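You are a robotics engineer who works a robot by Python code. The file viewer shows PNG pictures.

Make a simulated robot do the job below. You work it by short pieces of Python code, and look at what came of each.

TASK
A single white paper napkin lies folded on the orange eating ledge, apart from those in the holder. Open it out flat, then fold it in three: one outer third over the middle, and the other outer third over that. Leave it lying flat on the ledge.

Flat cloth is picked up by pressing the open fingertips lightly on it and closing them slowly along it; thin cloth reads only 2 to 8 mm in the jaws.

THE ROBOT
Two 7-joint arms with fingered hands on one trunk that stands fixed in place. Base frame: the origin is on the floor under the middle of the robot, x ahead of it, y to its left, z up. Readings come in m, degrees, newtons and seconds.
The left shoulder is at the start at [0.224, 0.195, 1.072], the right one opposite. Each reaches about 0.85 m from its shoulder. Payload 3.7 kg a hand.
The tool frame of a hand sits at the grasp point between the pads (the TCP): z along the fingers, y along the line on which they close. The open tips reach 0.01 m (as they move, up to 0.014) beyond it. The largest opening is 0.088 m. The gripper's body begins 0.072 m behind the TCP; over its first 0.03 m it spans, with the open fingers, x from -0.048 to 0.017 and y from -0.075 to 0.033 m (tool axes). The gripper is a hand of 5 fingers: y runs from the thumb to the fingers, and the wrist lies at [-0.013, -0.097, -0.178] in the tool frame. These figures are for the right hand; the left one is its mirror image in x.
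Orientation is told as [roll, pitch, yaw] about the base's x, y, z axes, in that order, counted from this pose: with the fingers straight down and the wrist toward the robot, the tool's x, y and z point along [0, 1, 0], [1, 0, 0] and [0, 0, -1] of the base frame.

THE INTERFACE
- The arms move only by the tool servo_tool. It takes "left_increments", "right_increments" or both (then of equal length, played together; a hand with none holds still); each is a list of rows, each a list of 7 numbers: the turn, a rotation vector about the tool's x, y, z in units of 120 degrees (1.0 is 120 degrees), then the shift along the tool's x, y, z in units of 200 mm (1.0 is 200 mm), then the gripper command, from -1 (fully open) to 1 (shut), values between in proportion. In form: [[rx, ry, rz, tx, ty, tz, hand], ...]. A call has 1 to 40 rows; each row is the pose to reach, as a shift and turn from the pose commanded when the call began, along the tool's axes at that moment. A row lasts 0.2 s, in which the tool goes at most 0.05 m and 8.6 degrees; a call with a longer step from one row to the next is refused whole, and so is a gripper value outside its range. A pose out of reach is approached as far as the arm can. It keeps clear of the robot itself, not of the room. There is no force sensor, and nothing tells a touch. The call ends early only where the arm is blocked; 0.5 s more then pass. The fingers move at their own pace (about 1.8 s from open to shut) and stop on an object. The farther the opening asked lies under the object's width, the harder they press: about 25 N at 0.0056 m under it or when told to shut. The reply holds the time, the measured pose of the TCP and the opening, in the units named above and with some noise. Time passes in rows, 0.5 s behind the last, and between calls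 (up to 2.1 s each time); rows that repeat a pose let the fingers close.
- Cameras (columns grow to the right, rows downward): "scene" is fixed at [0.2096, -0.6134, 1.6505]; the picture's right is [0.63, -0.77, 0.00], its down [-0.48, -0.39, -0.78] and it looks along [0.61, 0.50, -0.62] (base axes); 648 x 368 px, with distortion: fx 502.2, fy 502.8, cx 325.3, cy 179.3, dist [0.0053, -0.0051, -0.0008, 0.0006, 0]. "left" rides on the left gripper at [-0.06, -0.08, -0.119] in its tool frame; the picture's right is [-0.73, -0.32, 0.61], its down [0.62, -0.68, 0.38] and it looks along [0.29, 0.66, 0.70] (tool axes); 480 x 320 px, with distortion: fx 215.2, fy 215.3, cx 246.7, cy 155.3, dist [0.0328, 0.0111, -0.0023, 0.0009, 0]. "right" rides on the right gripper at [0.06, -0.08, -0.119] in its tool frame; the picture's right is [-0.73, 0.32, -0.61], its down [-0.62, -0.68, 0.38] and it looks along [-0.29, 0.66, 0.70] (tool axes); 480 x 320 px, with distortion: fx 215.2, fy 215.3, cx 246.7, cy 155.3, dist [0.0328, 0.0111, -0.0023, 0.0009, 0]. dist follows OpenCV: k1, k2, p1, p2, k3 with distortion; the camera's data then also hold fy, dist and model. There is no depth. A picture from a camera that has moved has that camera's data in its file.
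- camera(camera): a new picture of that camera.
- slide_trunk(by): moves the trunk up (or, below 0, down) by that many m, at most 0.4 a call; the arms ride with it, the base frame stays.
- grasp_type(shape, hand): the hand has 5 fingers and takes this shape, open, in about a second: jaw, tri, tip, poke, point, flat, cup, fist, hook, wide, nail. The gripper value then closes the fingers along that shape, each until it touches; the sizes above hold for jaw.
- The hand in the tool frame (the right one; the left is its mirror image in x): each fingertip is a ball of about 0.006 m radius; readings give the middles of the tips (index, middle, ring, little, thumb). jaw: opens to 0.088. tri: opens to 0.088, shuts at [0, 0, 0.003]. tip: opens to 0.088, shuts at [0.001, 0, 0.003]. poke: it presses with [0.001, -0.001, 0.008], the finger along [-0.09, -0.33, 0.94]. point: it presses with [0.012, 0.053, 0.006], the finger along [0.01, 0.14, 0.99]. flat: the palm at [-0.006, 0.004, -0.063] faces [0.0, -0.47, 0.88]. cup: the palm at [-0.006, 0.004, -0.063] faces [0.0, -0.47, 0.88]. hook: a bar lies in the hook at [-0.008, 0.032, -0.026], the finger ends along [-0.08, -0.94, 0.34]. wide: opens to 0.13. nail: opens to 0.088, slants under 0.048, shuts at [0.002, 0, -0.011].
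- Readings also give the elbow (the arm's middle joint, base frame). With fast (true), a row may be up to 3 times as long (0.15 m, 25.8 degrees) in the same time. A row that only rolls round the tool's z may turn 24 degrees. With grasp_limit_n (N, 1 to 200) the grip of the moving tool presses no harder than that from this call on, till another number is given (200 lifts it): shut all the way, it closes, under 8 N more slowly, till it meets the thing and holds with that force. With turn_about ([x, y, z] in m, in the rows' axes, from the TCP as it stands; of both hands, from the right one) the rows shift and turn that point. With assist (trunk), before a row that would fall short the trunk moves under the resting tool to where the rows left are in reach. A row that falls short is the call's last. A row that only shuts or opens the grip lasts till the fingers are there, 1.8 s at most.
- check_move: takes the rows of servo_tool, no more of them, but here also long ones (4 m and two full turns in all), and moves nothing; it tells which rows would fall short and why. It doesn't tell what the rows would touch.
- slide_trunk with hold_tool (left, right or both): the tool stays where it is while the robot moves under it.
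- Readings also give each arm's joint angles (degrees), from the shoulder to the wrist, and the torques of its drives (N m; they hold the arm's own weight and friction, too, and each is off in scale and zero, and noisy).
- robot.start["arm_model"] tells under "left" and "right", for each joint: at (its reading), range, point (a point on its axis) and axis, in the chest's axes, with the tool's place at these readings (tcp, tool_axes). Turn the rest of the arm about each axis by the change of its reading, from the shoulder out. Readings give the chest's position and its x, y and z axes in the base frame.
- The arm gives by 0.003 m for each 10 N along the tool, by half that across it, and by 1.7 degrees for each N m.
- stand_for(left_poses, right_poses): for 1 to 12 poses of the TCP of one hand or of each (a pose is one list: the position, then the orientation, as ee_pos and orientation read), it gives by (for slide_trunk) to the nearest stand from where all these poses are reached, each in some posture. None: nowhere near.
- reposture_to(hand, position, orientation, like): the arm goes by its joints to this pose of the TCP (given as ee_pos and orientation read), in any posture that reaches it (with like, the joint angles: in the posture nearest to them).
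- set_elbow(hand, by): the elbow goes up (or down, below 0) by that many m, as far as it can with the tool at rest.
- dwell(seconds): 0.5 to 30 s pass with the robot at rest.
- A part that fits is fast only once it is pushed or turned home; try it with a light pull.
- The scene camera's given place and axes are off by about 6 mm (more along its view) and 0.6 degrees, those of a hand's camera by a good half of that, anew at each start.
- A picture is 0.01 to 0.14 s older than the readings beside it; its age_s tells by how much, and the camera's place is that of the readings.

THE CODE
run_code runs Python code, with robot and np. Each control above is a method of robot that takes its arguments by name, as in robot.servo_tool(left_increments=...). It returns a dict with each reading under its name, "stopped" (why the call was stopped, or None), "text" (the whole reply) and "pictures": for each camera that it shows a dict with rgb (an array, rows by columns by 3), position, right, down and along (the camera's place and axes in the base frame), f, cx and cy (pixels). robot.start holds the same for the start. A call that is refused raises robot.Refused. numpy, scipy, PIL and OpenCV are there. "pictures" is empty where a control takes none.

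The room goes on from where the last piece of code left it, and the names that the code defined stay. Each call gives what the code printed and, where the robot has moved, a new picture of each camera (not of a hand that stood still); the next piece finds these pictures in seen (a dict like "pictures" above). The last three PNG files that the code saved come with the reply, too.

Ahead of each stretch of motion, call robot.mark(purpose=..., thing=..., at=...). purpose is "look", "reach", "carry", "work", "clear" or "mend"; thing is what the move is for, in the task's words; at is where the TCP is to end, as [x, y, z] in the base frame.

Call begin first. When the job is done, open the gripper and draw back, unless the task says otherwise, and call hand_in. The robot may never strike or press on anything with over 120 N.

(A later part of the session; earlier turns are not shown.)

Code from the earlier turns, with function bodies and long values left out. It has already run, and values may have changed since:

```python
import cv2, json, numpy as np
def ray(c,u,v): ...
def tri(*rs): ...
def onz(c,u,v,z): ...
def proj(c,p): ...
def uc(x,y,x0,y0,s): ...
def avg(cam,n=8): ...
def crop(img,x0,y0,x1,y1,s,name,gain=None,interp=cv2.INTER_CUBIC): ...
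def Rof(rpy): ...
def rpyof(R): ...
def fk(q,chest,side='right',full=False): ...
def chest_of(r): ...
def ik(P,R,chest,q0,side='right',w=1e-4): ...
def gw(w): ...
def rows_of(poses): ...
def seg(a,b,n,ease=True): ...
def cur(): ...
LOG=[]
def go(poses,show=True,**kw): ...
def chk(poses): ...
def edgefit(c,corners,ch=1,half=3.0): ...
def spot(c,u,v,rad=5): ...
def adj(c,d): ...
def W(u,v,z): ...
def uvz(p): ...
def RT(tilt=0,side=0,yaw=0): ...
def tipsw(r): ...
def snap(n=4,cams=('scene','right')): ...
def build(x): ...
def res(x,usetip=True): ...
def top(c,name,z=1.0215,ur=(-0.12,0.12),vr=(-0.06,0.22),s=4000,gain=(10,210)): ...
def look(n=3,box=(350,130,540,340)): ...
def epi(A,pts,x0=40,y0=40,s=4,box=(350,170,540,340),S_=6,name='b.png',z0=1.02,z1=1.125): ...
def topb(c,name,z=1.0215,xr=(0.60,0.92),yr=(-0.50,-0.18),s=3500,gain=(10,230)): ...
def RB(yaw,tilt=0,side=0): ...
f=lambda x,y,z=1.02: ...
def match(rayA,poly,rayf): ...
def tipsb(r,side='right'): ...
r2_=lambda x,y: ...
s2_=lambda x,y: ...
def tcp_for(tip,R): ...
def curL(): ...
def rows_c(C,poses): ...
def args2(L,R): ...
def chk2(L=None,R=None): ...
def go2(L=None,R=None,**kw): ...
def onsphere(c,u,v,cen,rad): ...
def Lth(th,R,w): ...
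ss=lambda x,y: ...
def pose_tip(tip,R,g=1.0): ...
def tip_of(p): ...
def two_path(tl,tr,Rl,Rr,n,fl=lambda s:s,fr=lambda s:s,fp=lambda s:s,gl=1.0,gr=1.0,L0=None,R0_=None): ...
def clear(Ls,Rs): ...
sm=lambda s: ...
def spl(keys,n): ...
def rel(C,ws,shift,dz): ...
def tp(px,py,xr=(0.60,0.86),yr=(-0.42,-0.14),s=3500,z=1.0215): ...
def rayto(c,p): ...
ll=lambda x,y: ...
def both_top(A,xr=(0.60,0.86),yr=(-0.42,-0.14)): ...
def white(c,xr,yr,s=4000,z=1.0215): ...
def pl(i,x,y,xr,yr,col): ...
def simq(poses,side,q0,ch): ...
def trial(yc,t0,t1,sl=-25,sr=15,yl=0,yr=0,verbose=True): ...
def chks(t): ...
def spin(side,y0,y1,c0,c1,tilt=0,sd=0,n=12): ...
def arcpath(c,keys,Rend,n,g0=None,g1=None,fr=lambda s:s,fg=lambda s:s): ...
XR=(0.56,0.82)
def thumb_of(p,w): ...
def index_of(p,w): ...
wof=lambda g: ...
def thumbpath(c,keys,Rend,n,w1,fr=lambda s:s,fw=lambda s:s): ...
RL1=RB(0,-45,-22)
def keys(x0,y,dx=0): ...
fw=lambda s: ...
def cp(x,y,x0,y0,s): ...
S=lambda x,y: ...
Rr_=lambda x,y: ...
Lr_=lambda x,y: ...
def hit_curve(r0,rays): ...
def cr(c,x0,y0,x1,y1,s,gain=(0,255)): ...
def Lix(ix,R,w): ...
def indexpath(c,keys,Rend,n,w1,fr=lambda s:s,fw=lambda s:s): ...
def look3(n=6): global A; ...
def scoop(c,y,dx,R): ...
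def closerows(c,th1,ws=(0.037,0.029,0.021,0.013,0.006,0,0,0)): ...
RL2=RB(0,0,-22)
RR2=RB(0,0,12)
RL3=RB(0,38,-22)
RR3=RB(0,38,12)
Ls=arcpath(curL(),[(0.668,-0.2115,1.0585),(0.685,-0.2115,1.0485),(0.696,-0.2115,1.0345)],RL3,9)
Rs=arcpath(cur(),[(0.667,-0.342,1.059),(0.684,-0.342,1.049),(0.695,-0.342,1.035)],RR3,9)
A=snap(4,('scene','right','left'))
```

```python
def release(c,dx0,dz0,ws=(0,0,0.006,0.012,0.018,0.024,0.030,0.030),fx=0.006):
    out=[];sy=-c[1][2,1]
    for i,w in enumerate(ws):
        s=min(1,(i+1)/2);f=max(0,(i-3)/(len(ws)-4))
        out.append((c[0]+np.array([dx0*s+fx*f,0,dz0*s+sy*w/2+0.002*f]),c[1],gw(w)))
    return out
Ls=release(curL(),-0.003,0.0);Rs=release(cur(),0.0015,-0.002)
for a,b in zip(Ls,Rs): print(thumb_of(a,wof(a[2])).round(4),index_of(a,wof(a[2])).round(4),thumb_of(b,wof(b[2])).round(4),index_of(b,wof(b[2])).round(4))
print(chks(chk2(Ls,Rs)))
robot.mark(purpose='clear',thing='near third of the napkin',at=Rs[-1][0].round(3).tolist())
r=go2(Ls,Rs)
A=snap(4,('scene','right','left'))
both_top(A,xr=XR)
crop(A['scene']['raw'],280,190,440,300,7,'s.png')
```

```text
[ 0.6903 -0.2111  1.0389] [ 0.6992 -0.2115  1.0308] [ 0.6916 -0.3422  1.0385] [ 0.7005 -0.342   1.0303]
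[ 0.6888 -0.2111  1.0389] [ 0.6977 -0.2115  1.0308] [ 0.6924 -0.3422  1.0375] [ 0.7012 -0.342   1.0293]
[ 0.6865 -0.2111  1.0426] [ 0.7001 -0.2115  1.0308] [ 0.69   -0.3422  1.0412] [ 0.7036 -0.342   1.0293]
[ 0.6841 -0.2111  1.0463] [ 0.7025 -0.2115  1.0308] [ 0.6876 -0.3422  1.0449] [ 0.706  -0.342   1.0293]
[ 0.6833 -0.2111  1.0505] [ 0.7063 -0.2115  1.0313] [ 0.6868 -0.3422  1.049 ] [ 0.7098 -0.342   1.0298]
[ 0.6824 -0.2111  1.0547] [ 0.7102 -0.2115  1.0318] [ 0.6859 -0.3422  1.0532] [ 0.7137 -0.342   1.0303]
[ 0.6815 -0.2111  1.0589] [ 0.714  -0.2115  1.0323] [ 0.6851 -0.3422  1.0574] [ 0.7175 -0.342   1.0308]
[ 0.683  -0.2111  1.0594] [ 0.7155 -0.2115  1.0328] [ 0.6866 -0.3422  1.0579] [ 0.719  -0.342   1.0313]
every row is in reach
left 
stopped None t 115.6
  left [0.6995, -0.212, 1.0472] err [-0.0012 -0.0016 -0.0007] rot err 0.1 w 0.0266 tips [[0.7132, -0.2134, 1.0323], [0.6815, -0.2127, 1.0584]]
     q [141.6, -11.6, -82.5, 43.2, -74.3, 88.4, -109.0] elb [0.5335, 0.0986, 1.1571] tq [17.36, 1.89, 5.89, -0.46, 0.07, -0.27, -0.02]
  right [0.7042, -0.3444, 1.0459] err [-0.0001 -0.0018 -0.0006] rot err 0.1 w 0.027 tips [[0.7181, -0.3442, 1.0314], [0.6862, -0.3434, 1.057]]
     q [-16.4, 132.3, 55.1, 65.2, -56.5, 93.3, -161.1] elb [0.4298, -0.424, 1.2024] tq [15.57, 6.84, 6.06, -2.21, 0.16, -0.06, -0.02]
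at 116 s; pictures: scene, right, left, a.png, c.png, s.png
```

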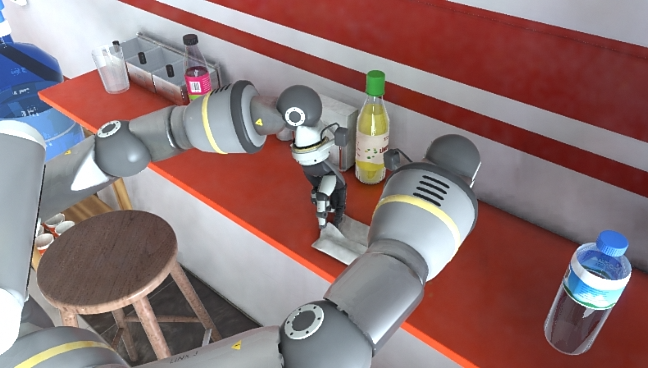

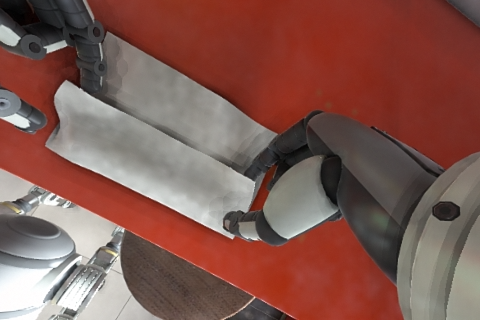

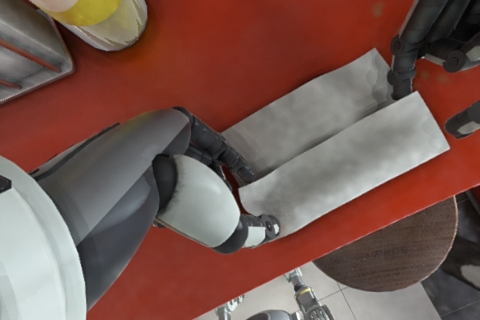

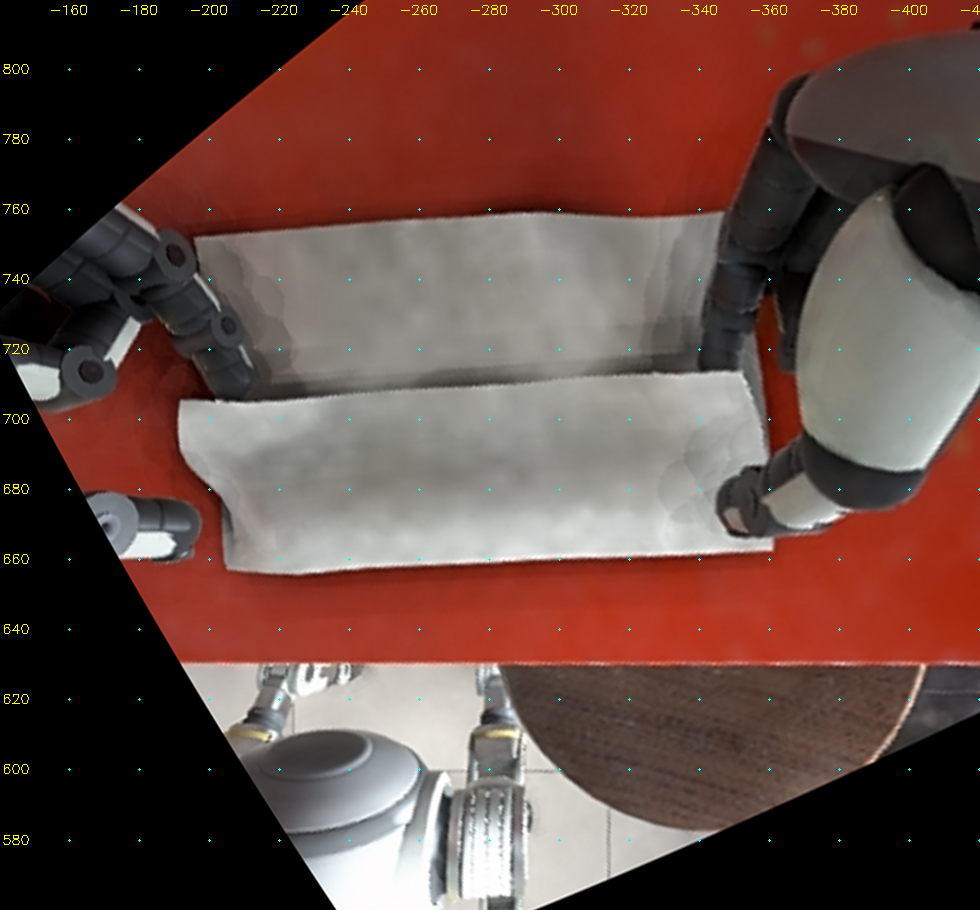

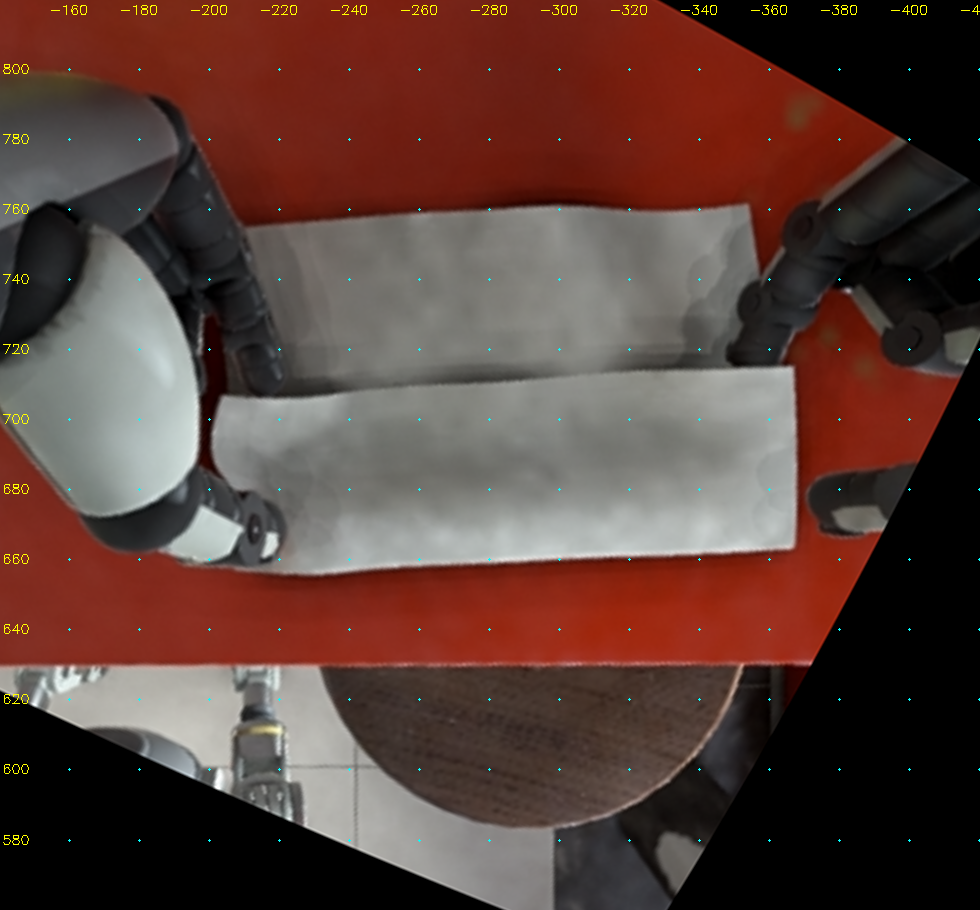

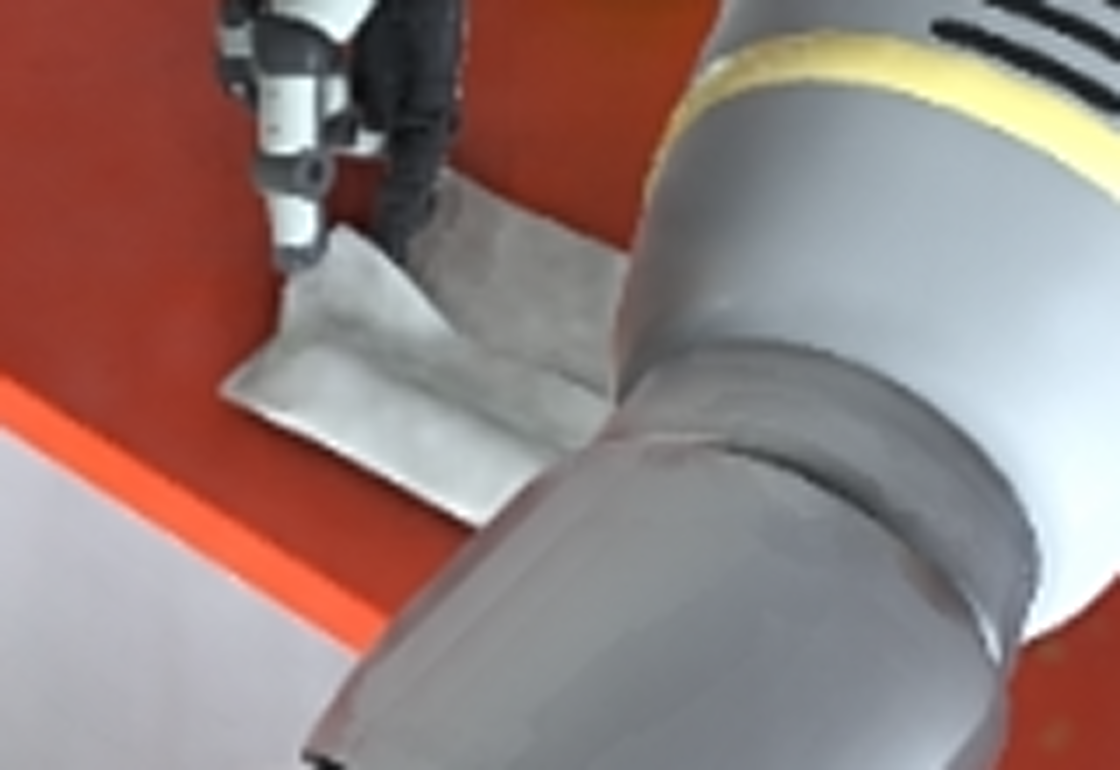

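```python
def rect(c,z,xs,ys):
    yy,xx=np.meshgrid(ys,xs);P=np.stack([xx,yy,xx*0+z],-1)
    px=proj(c,P.reshape(-1,3)).reshape(*xx.shape,2).astype(np.float32)
    g=c['raw'].astype(np.float32)[...,1:].mean(-1)
    return cv2.remap(g,px[...,0],px[...,1],cv2.INTER_CUBIC,borderValue=0)
def sweep(A,xr,yr,zs=np.arange(1.014,1.056,0.001),st=0.001,cams=('right','left'),sx=2.5,sy=7):
    xs=np.arange(xr[1],xr[0],-st);ys=np.arange(yr[1],yr[0],-st);sc=[]
    G=lambda a,s1,s2:cv2.GaussianBlur(a,(0,0),sigmaX=s1,sigmaY=s2)
    for z in zs:
        ims=[]
        for k in cams:
            a=rect(A[k],z,xs,ys);a=G(a,0.9,0.9);a=a-G(a,4,0.3);ims.append(np.clip(a,-4,4))
        a,b=ims
        sc.append(G(a*b,sy,sx)/np.sqrt(G(a*a,sy,sx)*G(b*b,sy,sx)+1e-4))
    sc=np.array(sc);return xs,ys,zs[sc.argmax(0)],sc.max(0)
def hmap(A,xr,yr,**k):
    xs,ys,Z,Q=sweep(A,xr,yr,**k)
    print('   y:'+''.join('%5d'%round(y*1000) for y in ys[::10]))
    for i in range(0,len(xs),4):
        print('%5d'%round(xs[i]*1000)+''.join('%5d'%round((Z[i,j]-1.02)*1000) if Q[i,j]>0.6 else '    .' for j in range(0,len(ys),10)))
A=snap(24,('scene','right','left'))
hmap(A,(0.652,0.76),(-0.365,-0.20))
```

```text
y: -200 -210 -220 -230 -240 -250 -260 -270 -280 -290 -300 -310 -320 -330 -340 -350 -360
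  760    .    .    .    .    .    .    .    .    .    .    .    .    .    .    .    .    .
  756    .    .    .    .    .    8   10   10    .    .    .    .   11    9    .    .    .
  752    .    .    .    .    9   10   10   10   12   15   15   13   12   10   18    .    .
  748    .    5    7    9   10   10   10    9   11   14   14   12   12    .    .    .    .
  744    .    3   29    9   10   10   10    9    9   13   13   12   12    .    .    .    .
  740    .    .   29   29   10   10   10   10   11    .   12   12   12   12    .    .    .
  736    .    .    .    .    .   10   10   10    .    .   12   11    .    .    .    .    .
  732   -4    .    .    .    .   10    9    9   10    .   11   11    .    .   19    .    .
  728   -6    .    .   18   18   10    9    9   10   11   11   11    .   20   20    .    .
  724   33    .    .    .    .    9    9    9   10   10   10   10    .   20    .    .    .
  720    .    .    .    .    .    8    8    9    9    9    9    8    .    .    .    .   17
  716   -5    .    .    .    .    8    8    8    9    9    9    9    .   17    .   19   29
  712   -3    .    .    .    .    8    8    9   13   13    9   10   14   16   21   21   21
  708    .    .    .    .    .    8    9   10   13   13   12   12   14   18   21   21   21
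  704   22   22    .   12   10   10   10   11   12   12   12   12   15   16   20   20   21
  700   21   21    .   11    9    9   11   12   12   13   13   13   15   16   19   19   19
  696   19   19   18   13   11   10   12   12   13   13   13   14   15   16   18   19   19
  692   17   17   17   14   12   11   12   13   14   15   15   17   17   17   18   18   18
  688   16   15   15   15   14   13   14   15   17   18   18   19   19   36   36    .    .
  684   15   13   13    .   15   16   19   20   19   18   19   22    .    .   36    .    .
  680   13    .    .    .    .   21   22   22   23   22   23   24   24    .    .    .    .
  676    .    .    .    .    .   21   22   23   23   22   22   23   23    .    .    .    .
  672   32    .    .    .   21   20   21   22   21   20   21   21   21    3    2    .    .
  668    .    .    .    .   21   21   20    .    .   19    .   21    .    .    .    .   15
  664    .    .    .    .   19   22    .    .    .    .    .    .    .    .    .    .    .
  660    .    .    .   15   18   20    .    .    .    .    .    .    .    .    .    .    .
  656    .    .    .   12    .   34    .    .    .    .    .    .    .   20   19   20    .
at 116 s; pictures: none, as the robot has not moved
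```

```python
RL4=RB(0,0,-28);RR4=RB(0,0,20)
def presspath(c,y,xc,xe,R,n=13,zb=1.0266):
    i0=index_of(c,wof(c[2]))
    up=Lix(i0+np.array([0.005,0,0.004]),c[1],wof(c[2]))
    t0=tip_of(up)
    ks=[t0+np.array([0.001,0,0.010]),(xc+0.016,(t0[1]+y)/2,1.060),(xc+0.005,y,1.049),(xc,y,1.039),((xc+xe)/2-0.001,y,1.0325),(xe,y,zb)]
    return [up]+arcpath(up,ks,R,n,g1=1.0,fr=lambda s:(s-0.05)/0.6,fg=lambda s:(s-0.15)/0.35)
Ls=presspath(curL(),-0.226,0.670,0.662,RL4);Rs=presspath(cur(),-0.334,0.677,0.667,RR4)
for a,b in zip(Ls,Rs): print(thumb_of(a,wof(a[2])).round(4),index_of(a,wof(a[2])).round(4),thumb_of(b,wof(b[2])).round(4),index_of(b,wof(b[2])).round(4))
print(chks(chk2(Ls,Rs)),min(clear(Ls,Rs)))
robot.mark(purpose='work',thing='first fold of the napkin',at=Rs[-1][0].round(3).tolist())
r=go2(Ls,Rs)
A=snap(8,('scene','right','left'))
both_top(A,xr=XR)
crop(A['scene']['raw'],280,190,440,300,7,'s.png')
```

```text
[ 0.688  -0.2111  1.0634] [ 0.7205 -0.2115  1.0368] [ 0.6916 -0.3422  1.0619] [ 0.724  -0.342   1.0353]
[ 0.6886 -0.2109  1.0667] [ 0.7219 -0.2114  1.0411] [ 0.6921 -0.3424  1.065 ] [ 0.7254 -0.3421  1.0394]
[ 0.6881 -0.2108  1.0696] [ 0.7232 -0.2114  1.0471] [ 0.6918 -0.3425  1.0677] [ 0.7268 -0.342   1.0452]
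[ 0.6883 -0.2114  1.0701] [ 0.7192 -0.2121  1.0536] [ 0.6921 -0.3421  1.0683] [ 0.723  -0.3415  1.0518]
[ 0.6853 -0.2132  1.0689] [ 0.7115 -0.2138  1.0575] [ 0.6892 -0.3409  1.0675] [ 0.7153 -0.3403  1.0561]
[ 0.6805 -0.216   1.0657] [ 0.7012 -0.2167  1.0585] [ 0.6845 -0.3389  1.0646] [ 0.7052 -0.3384  1.0574]
[ 0.6762 -0.2197  1.0612] [ 0.691  -0.2203  1.0571] [ 0.6811 -0.3368  1.06  ] [ 0.6959 -0.3363  1.0559]
[ 0.6726 -0.2233  1.0561] [ 0.6844 -0.2238  1.0537] [ 0.6781 -0.335   1.0542] [ 0.6899 -0.3346  1.0518]
[ 0.669  -0.2255  1.0501] [ 0.681  -0.226   1.0488] [ 0.675  -0.3342  1.0478] [ 0.6869 -0.3338  1.0464]
[ 0.6662 -0.2258  1.0438] [ 0.6782 -0.2262  1.0429] [ 0.6722 -0.3343  1.0418] [ 0.6842 -0.3339  1.0408]
[ 0.663  -0.2255  1.0385] [ 0.675  -0.226   1.0376] [ 0.6686 -0.3344  1.0372] [ 0.6806 -0.334   1.0363]
[ 0.6597 -0.2255  1.0343] [ 0.6717 -0.226   1.0334] [ 0.6651 -0.3343  1.0336] [ 0.6771 -0.334   1.0326]
[ 0.6574 -0.2255  1.0306] [ 0.6694 -0.226   1.0297] [ 0.6627 -0.3343  1.0302] [ 0.6747 -0.334   1.0293]
[ 0.656  -0.2255  1.0275] [ 0.668  -0.226   1.0266] [ 0.661  -0.3343  1.0275] [ 0.673  -0.334   1.0266]
every row is in reach
left  0.087
stopped None t 118.9
  left [0.6605, -0.2246, 1.0308] err [-0.0015 -0.      0.0016] rot err 0.3 w 0.0 tips [[0.6621, -0.2274, 1.0291], [0.6555, -0.2246, 1.0284]]
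     q [148.4, 2.1, -94.5, 93.3, -109.8, 63.8, -69.4] elb [0.5345, 0.175, 1.1983] tq [13.12, 1.86, 7.09, -2.06, -0.02, -0.01, -0.16]
  right [0.668, -0.3352, 1.031] err [ 0.001  -0.0002  0.0016] rot err 0.2 w 0.0 tips [[0.6724, -0.333, 1.0273], [0.6651, -0.3348, 1.0282]]
     q [-2.7, 100.3, 54.3, 108.0, -79.3, 60.0, -146.3] elb [0.2888, -0.5173, 1.1258] tq [7.25, 10.9, 6.09, -1.03, 0.2, 0.08, -0.16]
at 119 s; pictures: scene, right, left, a.png, c.png, s.png
```

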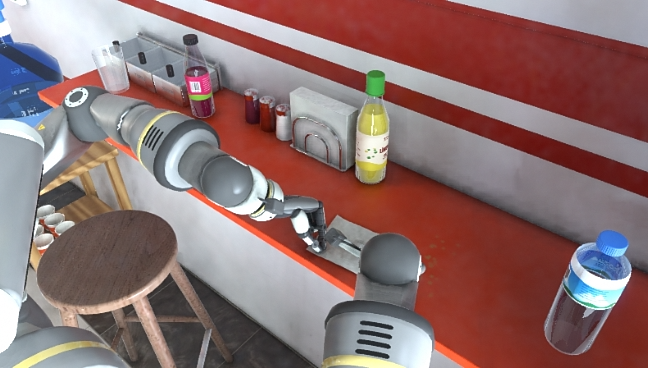

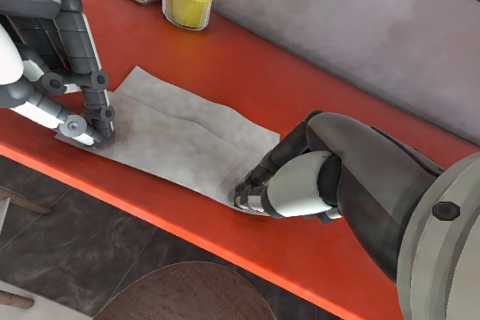

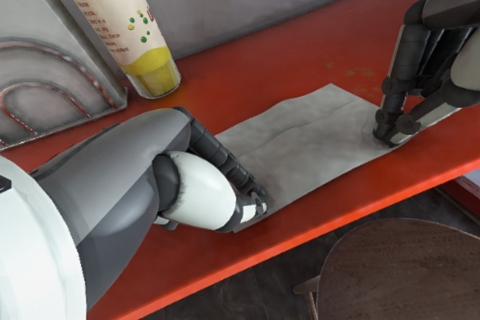

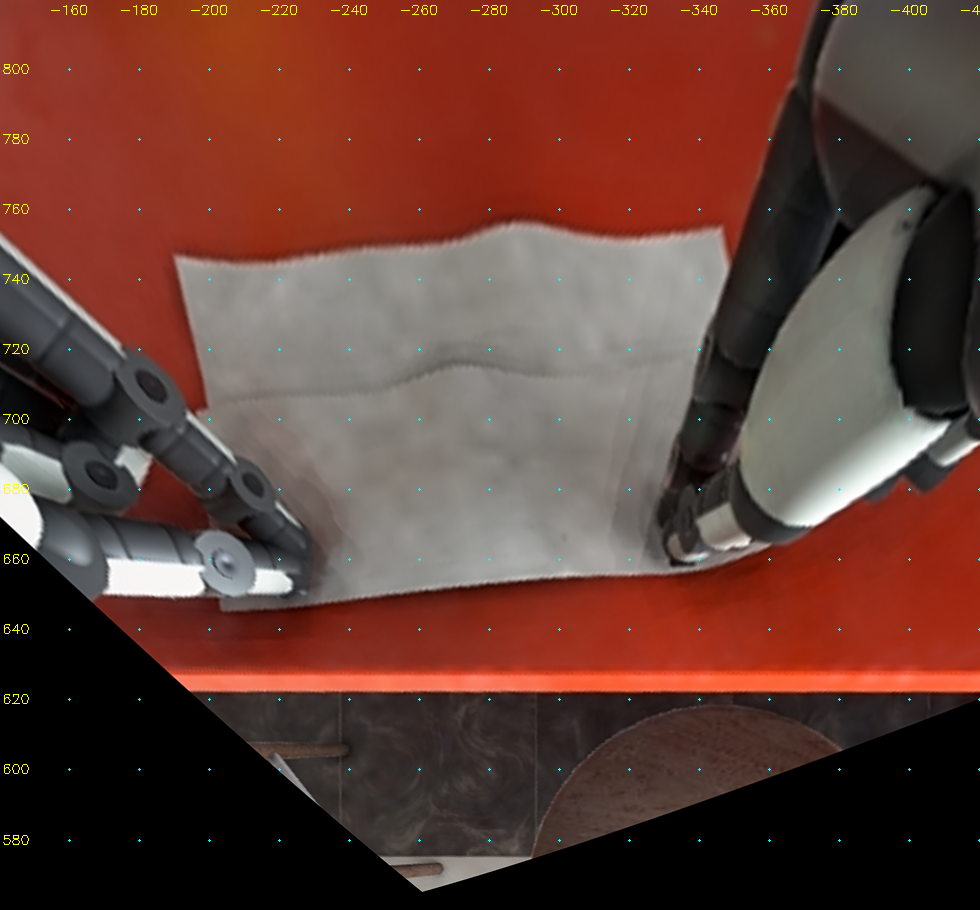

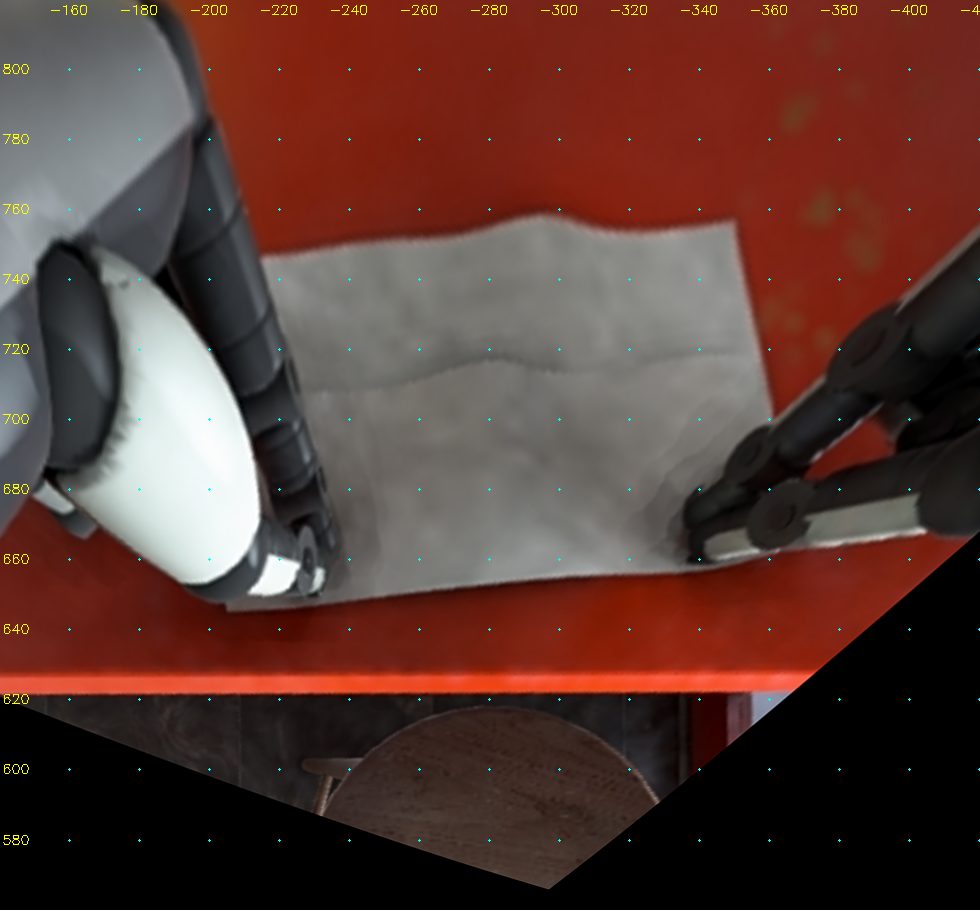

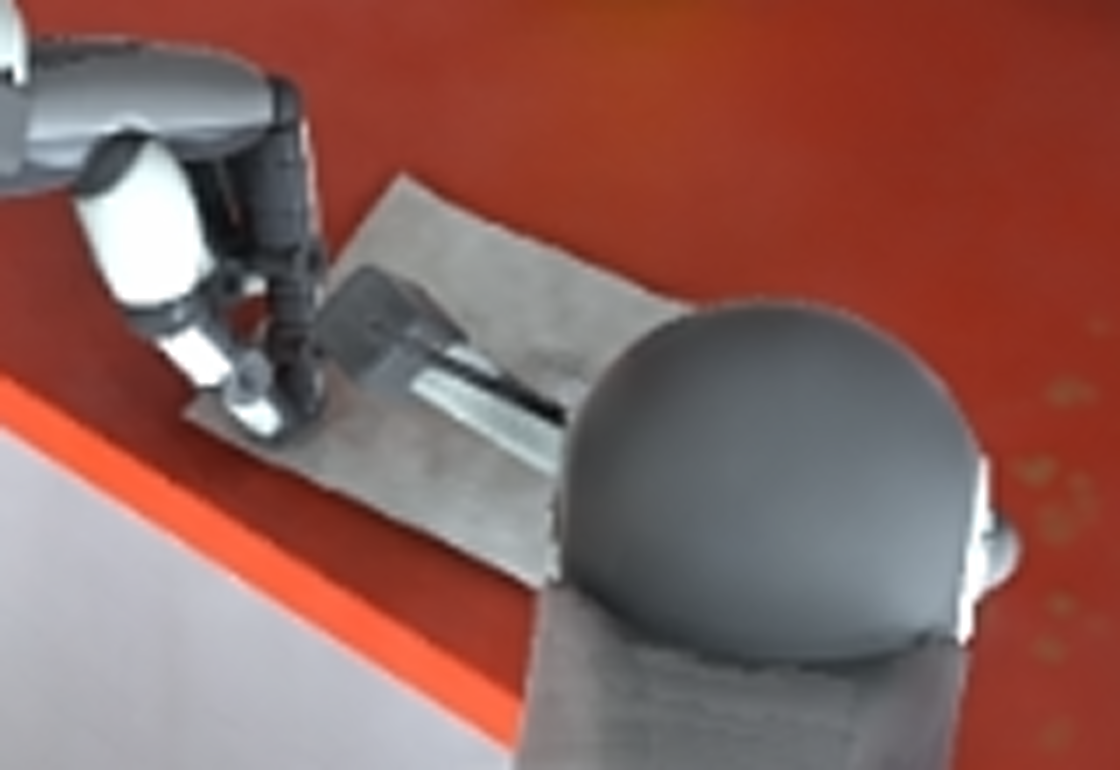

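```python
A=snap(24,('scene','right','left'))
hmap(A,(0.644,0.76),(-0.345,-0.22))
crop(A['right']['raw'],40,50,300,230,5,'a.png',gain=(30,200))
```

```text
y: -220 -230 -240 -250 -260 -270 -280 -290 -300 -310 -320 -330 -340
  760    5    6    .    .   -1    0   -3   -2    .   31    .    .    2
  756   -6   -6    .    .    2    2    2    .    .    .    .    .    4
  752   16   32   32    .    5    4    4    .    .    .    .    .    5
  748   34   34   33    .    .    .    .    .   12   12    6   33   33
  744   35   35   34    .    .    3    .    .   13   14    6   34   33
  740   28    .    .    5    5    5    .    9   14   15    6    6   33
  736    4    4    5    6    5    5    9   10   10    6    6    6    6
  732    5    5    6    6    6    6    6    8    7    7    7    7   29
  728    6    7    7    6    6    6    7    .    7    7    7   31   31
  724    .    .    .    5    6    6    5    .    7    7    6    .   12
  720    .    .    3    4    4    5    5    6    7    7    7   14    9
  716    .    .    5    5    5    6    7    6    6    7    7   15   15
  712    6    6    6    5    6    7    .    .    7    7    7   17   17
  708    8    8    .    .    7    .    .    .    8    7    .   19   19
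  704    5    9    .    .    .    .    .    .    .    8    .   21   21
  700    5    5    5    7    8    9   15    8    8    .    .   22   23
  696   31    6    6    7    9   10   10    9    8    8    6   24   24
  692   32   32    6    7   10   11   11   10    9    7    6   25   25
  688   33   33    7    8    9   12   12   11    9    8    6   27   27
  684   33   33    4    8   10   11   12   12   11    .   27   27    .
  680   33   33    4    .    .   12   12   12   11    .    .   29    .
  676    .    .    .    .    .   12   12   12   11   11   23   24   24
  672    .    .    .   -6   11   12   13   13    .    .   23    .    .
  668    .    .    .   -6   11   11   13    .   10    .   12   12    .
  664    .    .    .    .   11   11   10   10   10   10   12   12    .
  660   21    6    .    .   11   11   11   10   10    9   13    .    .
  656    6    .    9    8   10   11   11   11   10   10   14    .    .
  652    .    .   11   10    8    7    6   -1    .    9    .    .   11
  648    3    .   13    4    6    6    6    6    .    .    .    3    3
at 122 s; pictures: a.png
```

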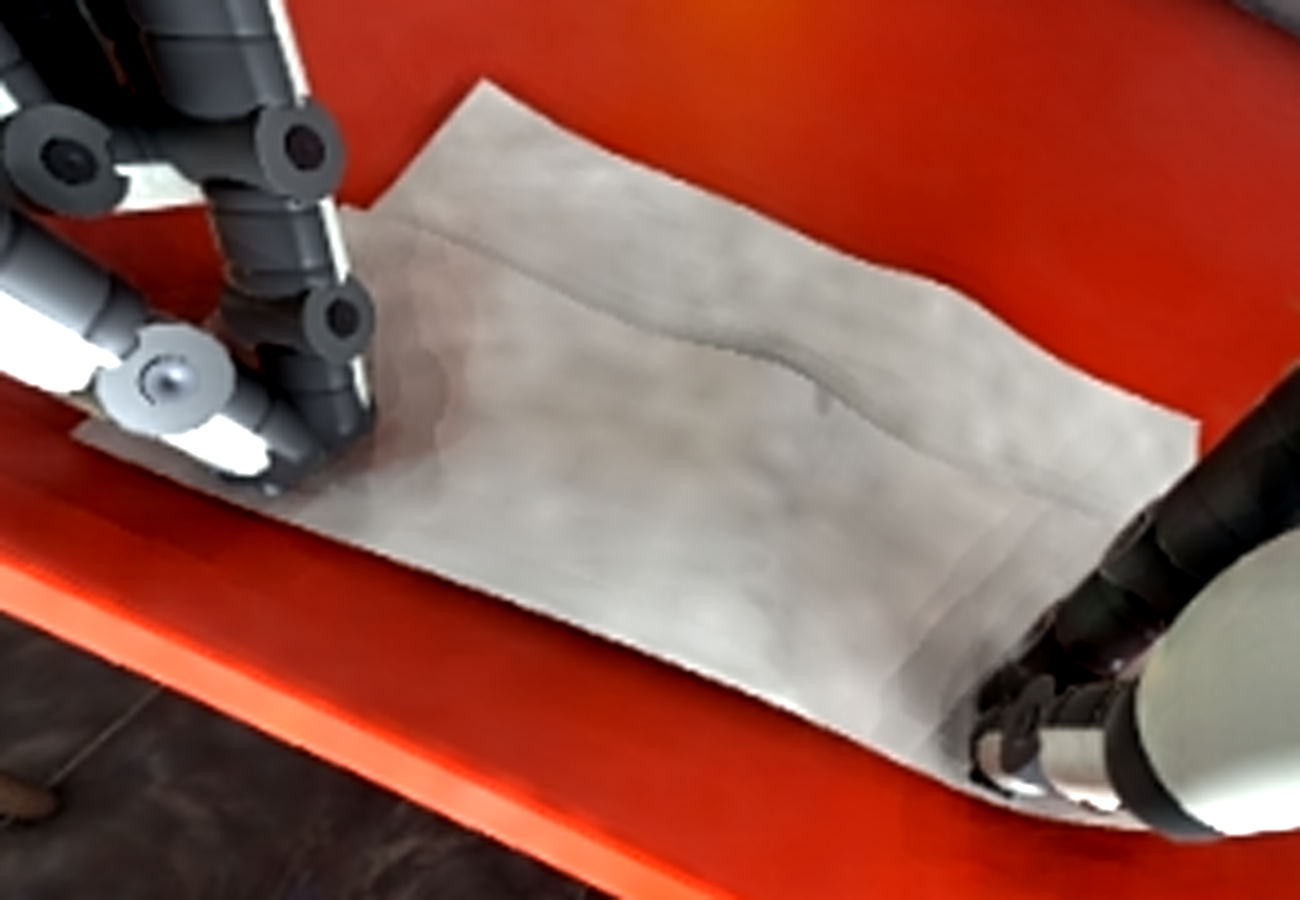

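```python
L0,R0c=curL(),cur()
Lt=(L0[0]+np.array([0.004,0.002,0.024]),L0[1],1.0);Rt=(R0c[0]+np.array([0.004,-0.001,0.024]),R0c[1],1.0)
Ls=seg(L0,Lt,4);Rs=seg(R0c,Rt,4)
Ls[0]=(L0[0]+np.array([0,0,0.005]),L0[1],1.0);Rs[0]=(R0c[0]+np.array([0,0,0.005]),R0c[1],1.0)
robot.mark(purpose='clear',thing='first fold of the napkin',at=Rt[0].round(3).tolist())
r=go2(Ls,Rs)
```

```text
stopped None t 124.3
  left [0.6652, -0.2223, 1.0526] err [-0.0008  0.0003 -0.0006] rot err 0.3 w 0.0 tips [[0.6661, -0.2255, 1.0506], [0.6602, -0.2223, 1.0502]]
     q [149.9, 2.3, -92.7, 91.5, -107.0, 64.9, -72.3] elb [0.5313, 0.1814, 1.2046] tq [14.63, 1.91, 7.77, -2.36, -0.49, -0.25, -0.04]
  right [0.672, -0.3362, 1.0523] err [ 0.001  -0.0002 -0.0011] rot err 0.2 w 0.0 tips [[0.6764, -0.334, 1.0486], [0.668, -0.3363, 1.0484]]
     q [-1.2, 102.4, 55.1, 105.6, -76.9, 62.0, -146.9] elb [0.2937, -0.5149, 1.1363] tq [8.68, 11.62, 7.31, -1.67, 0.1, -0.62, 0.02]
at 124 s; pictures: scene, right, left
```

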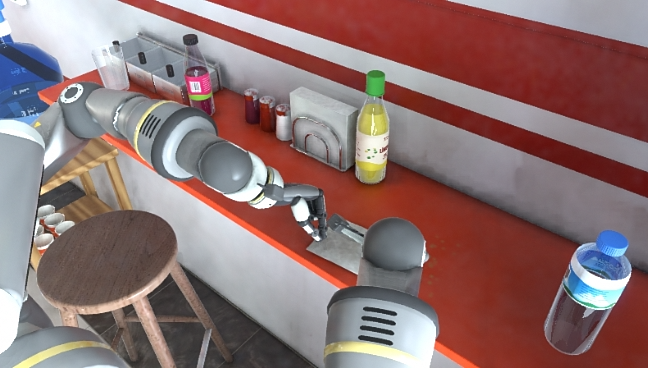

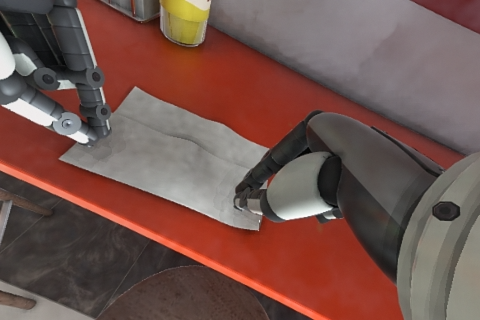

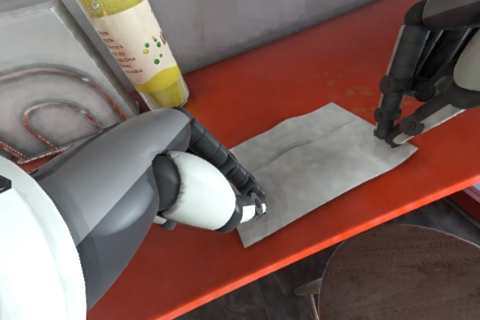

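```python
A=snap(24,('scene','right','left'))
hmap(A,(0.644,0.76),(-0.345,-0.22))
both_top(A,xr=XR)
crop(A['scene']['raw'],280,190,440,300,7,'s.png')
```

```text
y: -220 -230 -240 -250 -260 -270 -280 -290 -300 -310 -320 -330 -340
  760   10   10   36    .    0    1   -1    .    .    8    8    5    2
  756   11   11    .    .    2    3    3    .    .    .    8    5    5
  752   17   14    .    .    3    4    5    7    .   10    5   35   34
  748   20    .    .    .    .    5    7    9   11   12    5   36   35
  744    .    .    .    .    .    .    9   10   12   13    6    5   36
  740    .    .    .    6    5    6    8   10   12   13    7    6   12
  736    .    .    8    7    6    6    8    9    9    8    8    7   14
  732   10   10    7    7    6    6    7    9    9    8    8    .   16
  728   12   12    8    6    6    6    .    9    8    8    8    .   17
  724   13   13   10    6    6    5    .    9    7    7    7   19   19
  720   11   12    6    6    5    6    .   10    7    7    7   19   19
  716    8    .    .    6    6    7    .    7    7    7    .   21   21
  712    .    .    .    6    7    9    .    8    7    7   23   23   23
  708    .    .    .    6    8   11   12    .    8    8    .   25   25
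  704    .    .    .    7    8   10   13   11    .    .    .   27   27
  700    .    .    .    .    9   11   12    9    8    .    .   29   29
  696    .    .    .    .   10   11   10    9    9    .    .   31   31
  692    .    .    .    8   10   11   11   11   10   10    .   32   33
  688   36   36    .    9   11   12   13   12   11   11   34   34   34
  684   36    .    .    9   11   13   13   12   12   13   36   36   36
  680    .    .    9    9   10   13   13   13   13   14   36   36    .
  676    .    .   10   11   11   13   14   14   15   15   33   33    .
  672    .    .    .   12   11   13   15   15   12    .   33   33    .
  668    .    .    .   11   11   13    .    .   10    .   33    7    6
  664    .    .   31   32   11   13    .    .   11    .   33    8    8
  660    .    .    .   10   11   11   12   12   11   10    .    8    5
  656    8    7    6    .   10   10   11   12   12    .    .    6    5
  652    6    6    .    5    5    5    4    7    .    .    .    8    8
  648    7    7    5    5   14   16   16    9   36   35    .    .    7
at 124 s; pictures: a.png, c.png, s.png
```

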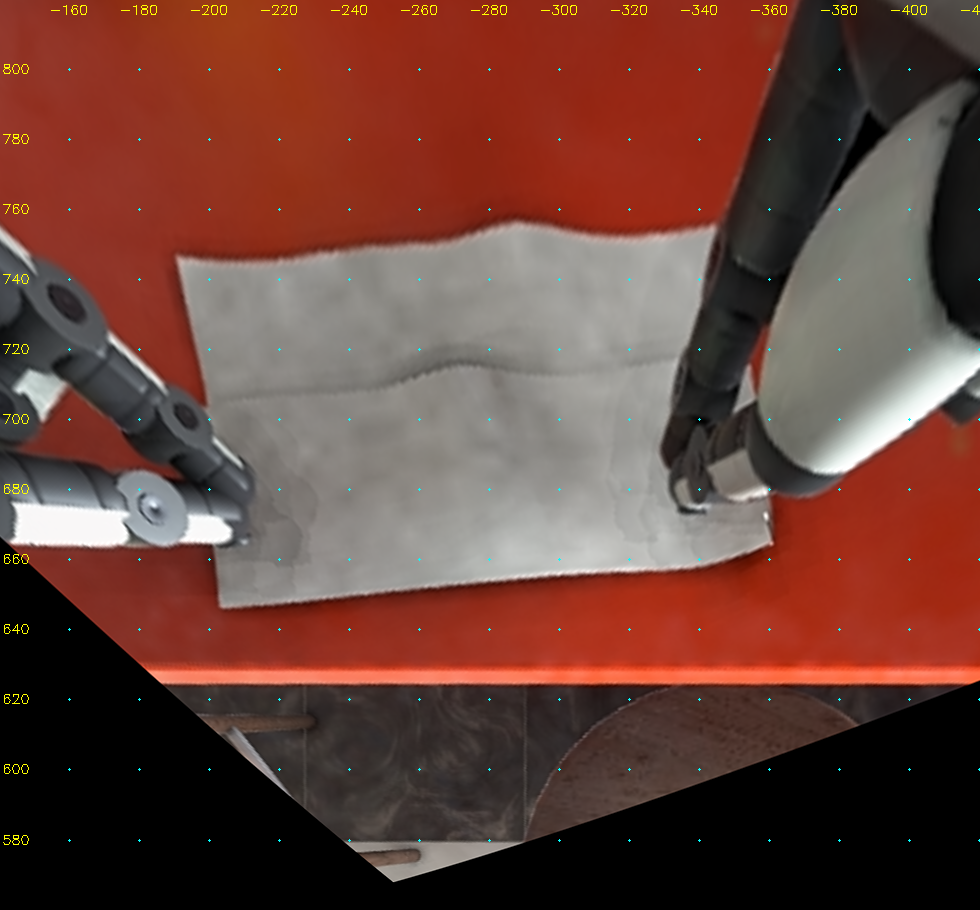

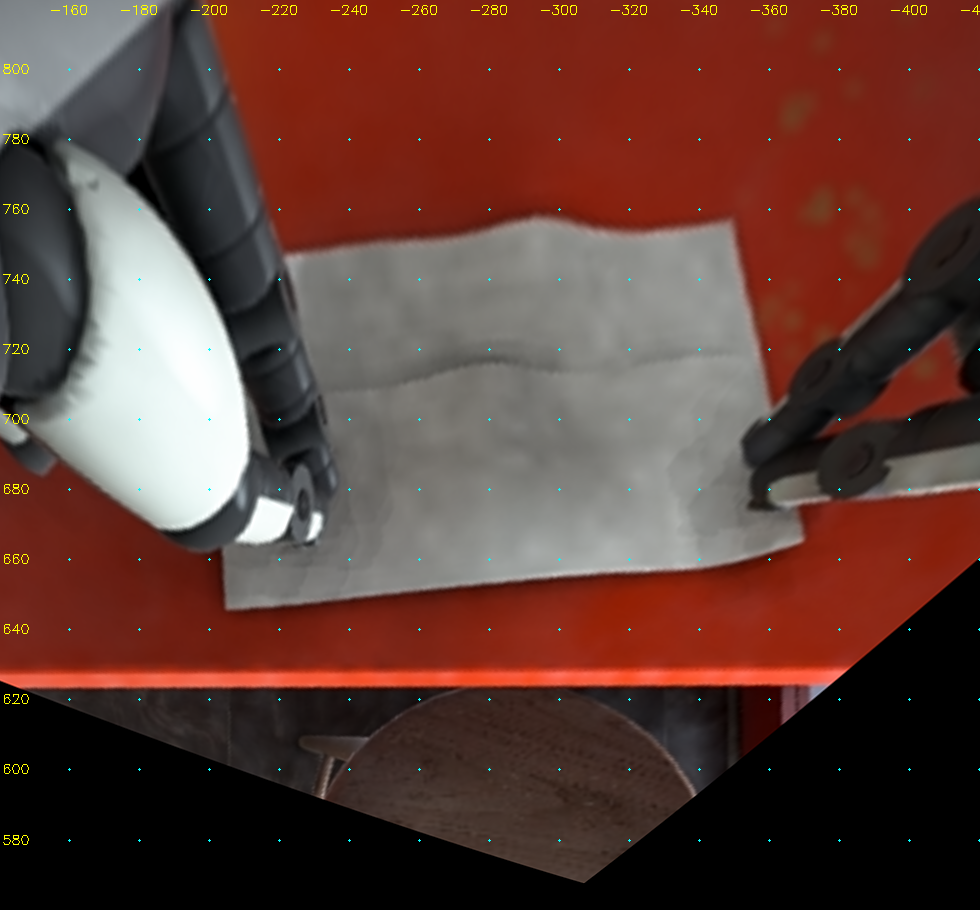

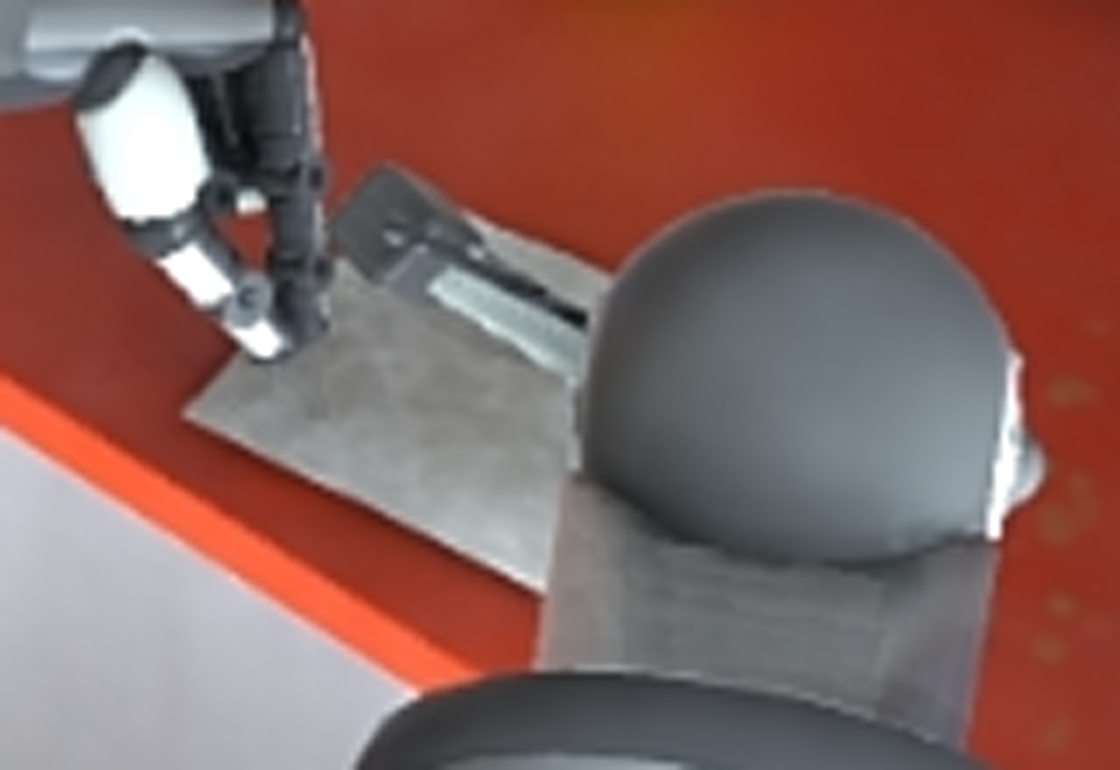

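```python
ch=chest_of(r)
def rz(a): a=np.radians(a);return np.array([[np.cos(a),-np.sin(a)],[np.sin(a),np.cos(a)]])
C0=np.array([0.7005,-0.276]);T0=np.array([0.7195,-0.247]);TOT=-184.2
Cend=np.array([0.6135+0.0485,-0.277])
def centre(a):   # a: degrees turned so far (positive)
    xs=np.interp(a,[0,12,30,60,120,150,168,184.2],[C0[0],0.708,0.719,0.722,0.720,0.708,0.688,Cend[0]])
    return np.array([xs,C0[1]+(Cend[1]-C0[1])*a/184.2])
Y0=12
def sdf(a): return float(np.interp(a,[0,60,110,150,184.2],[18,24,20,8,-6]))
def spinpose(a,z=1.0257): 
    p=centre(a)+rz(-a)@(T0-C0);return pose_tip((p[0],p[1],z),RB(Y0-a,0,sdf(a)),1.0)
st=spinpose(0)
Lwait=Lth((0.572,-0.205,1.004),RL1,0.045)
Ls=arcpath(curL(),[(0.645,-0.212,1.060),(0.612,-0.206,1.050),tip_of(Lwait)],RL1,10,g1=gw(0.045),fr=lambda s:s*1.1,fg=lambda s:s*1.5)
Rs=arcpath(cur(),[(0.690,-0.305,1.053),(0.712,-0.262,1.046),(0.719,-0.248,1.035),tip_of(st)],st[1],10,fr=lambda s:s*1.3)
print(chks(chk2(Ls,Rs)),clear(Ls,Rs))
angs=np.linspace(0,184.2,24)[1:]
Sp=[spinpose(a) for a in angs]
print(chks(chk2(Ls+[Ls[-1]]*len(Sp),Rs+Sp)),min(clear([Ls[-1]]*len(Sp),Sp)))
o=simq(Rs+Sp,'right',r['right_joint angles'],ch)
for i in range(9,len(o),3):
    pts=fk(o[i][0],ch,'right',True)[2];p=(Rs+Sp)[i]
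    print(i,o[i][0].round(0),'e %.4f'%o[i][1],'elb',pts[3].round(3),'wr',pts[5].round(3),'cam',(p[0]+p[1]@[0.06,-0.08,-0.119]).round(3),'tip',tip_of(p).round(3))
print(r['right_fingertips'],LOG[-2][1]['right_fingertips'],LOG[-4][1]['right_fingertips'],LOG[-5][1]['right_fingertips'])
```

```text
every row is in reach
left  [np.float64(0.101), np.float64(0.104), np.float64(0.113), np.float64(0.128), np.float64(0.141), np.float64(0.148), np.float64(0.157), np.float64(0.166), np.float64(0.174), np.float64(0.176)]
right hand would fall short: row 29, 30, 31, 32 (row 29: joint 2, 6 at its end (1 is at the shoulder); short by 0.008 m and 8.0 degrees; another posture of the arm reaches the last pose; with assist the robot looks for a place from which the rows are in reach)
left  0.181
9 [ -12.  118.   56.  101.  -70.   51. -153.] e 0.0000 elb [ 0.367 -0.478  1.178] wr [ 0.639 -0.334  1.194] cam [ 0.637 -0.245  1.16 ] tip [ 0.72  -0.247  1.026]
12 [  -8.  121.   51.  104.  -89.   50. -117.] e 0.0000 elb [ 0.37  -0.469  1.196] wr [ 0.634 -0.31   1.191] cam [ 0.669 -0.227  1.161] tip [ 0.745 -0.257  1.026]
15 [  -5.  124.   48.  107. -103.   58.  -83.] e 0.0000 elb [ 0.377 -0.457  1.213] wr [ 0.629 -0.28   1.188] cam [ 0.695 -0.217  1.161] tip [ 0.755 -0.271  1.026]
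18 [  -5.  131.   46.  107. -106.   72.  -57.] e 0.0000 elb [ 0.396 -0.432  1.234] wr [ 0.635 -0.243  1.187] cam [ 0.722 -0.212  1.161] tip [ 0.755 -0.286  1.026]
21 [ -7. 139.  45. 101. -99.  86. -39.] e 0.0000 elb [ 0.422 -0.395  1.252] wr [ 0.661 -0.21   1.19 ] cam [ 0.751 -0.218  1.161] tip [ 0.748 -0.298  1.026]
24 [-11. 147.  45.  90. -87.  99. -27.] e 0.0000 elb [ 0.45  -0.361  1.255] wr [ 0.704 -0.195  1.195] cam [ 0.781 -0.238  1.16 ] tip [ 0.735 -0.308  1.026]
27 [-18. 147.  52.  78. -76. 115. -15.] e 0.0019 elb [ 0.471 -0.356  1.229] wr [ 0.743 -0.212  1.202] cam [ 0.794 -0.278  1.156] tip [ 0.712 -0.311  1.026]
30 [-13. 147.  42.  74. -52. 115.  -0.] e 0.0073 elb [ 0.46  -0.359  1.243] wr [ 0.749 -0.26   1.207] cam [ 0.772 -0.331  1.148] tip [ 0.675 -0.309  1.026]
[[0.0008, 0.0044, 0.0042], [-0.0069, -0.0022, -0.0444], [-0.0213, -0.0056, -0.0522], [-0.031, -0.0059, -0.0561], [-0.0014, -0.004, 0.0036]] [[0.0008, 0.0044, 0.0042], [-0.0072, -0.0032, -0.0479], [-0.0215, -0.0056, -0.0525], [-0.0299, -0.0062, -0.0573], [-0.0006, -0.0029, 0.0028]] [[0.0017, 0.0034, 0.0041], [-0.0077, -0.0019, -0.0493], [-0.0209, -0.0044, -0.0556], [-0.0305, -0.0033, -0.0589], [-0.0015, -0.0005, 0.0031]] [[0.0023, 0.005, 0.0035], [-0.0077, -0.0019, -0.0493], [-0.0209, -0.0044, -0.0556], [-0.0305, -0.0033, -0.0589], [-0.0008, -0.0023, 0.0027]]
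at 124 s; pictures: scene
```

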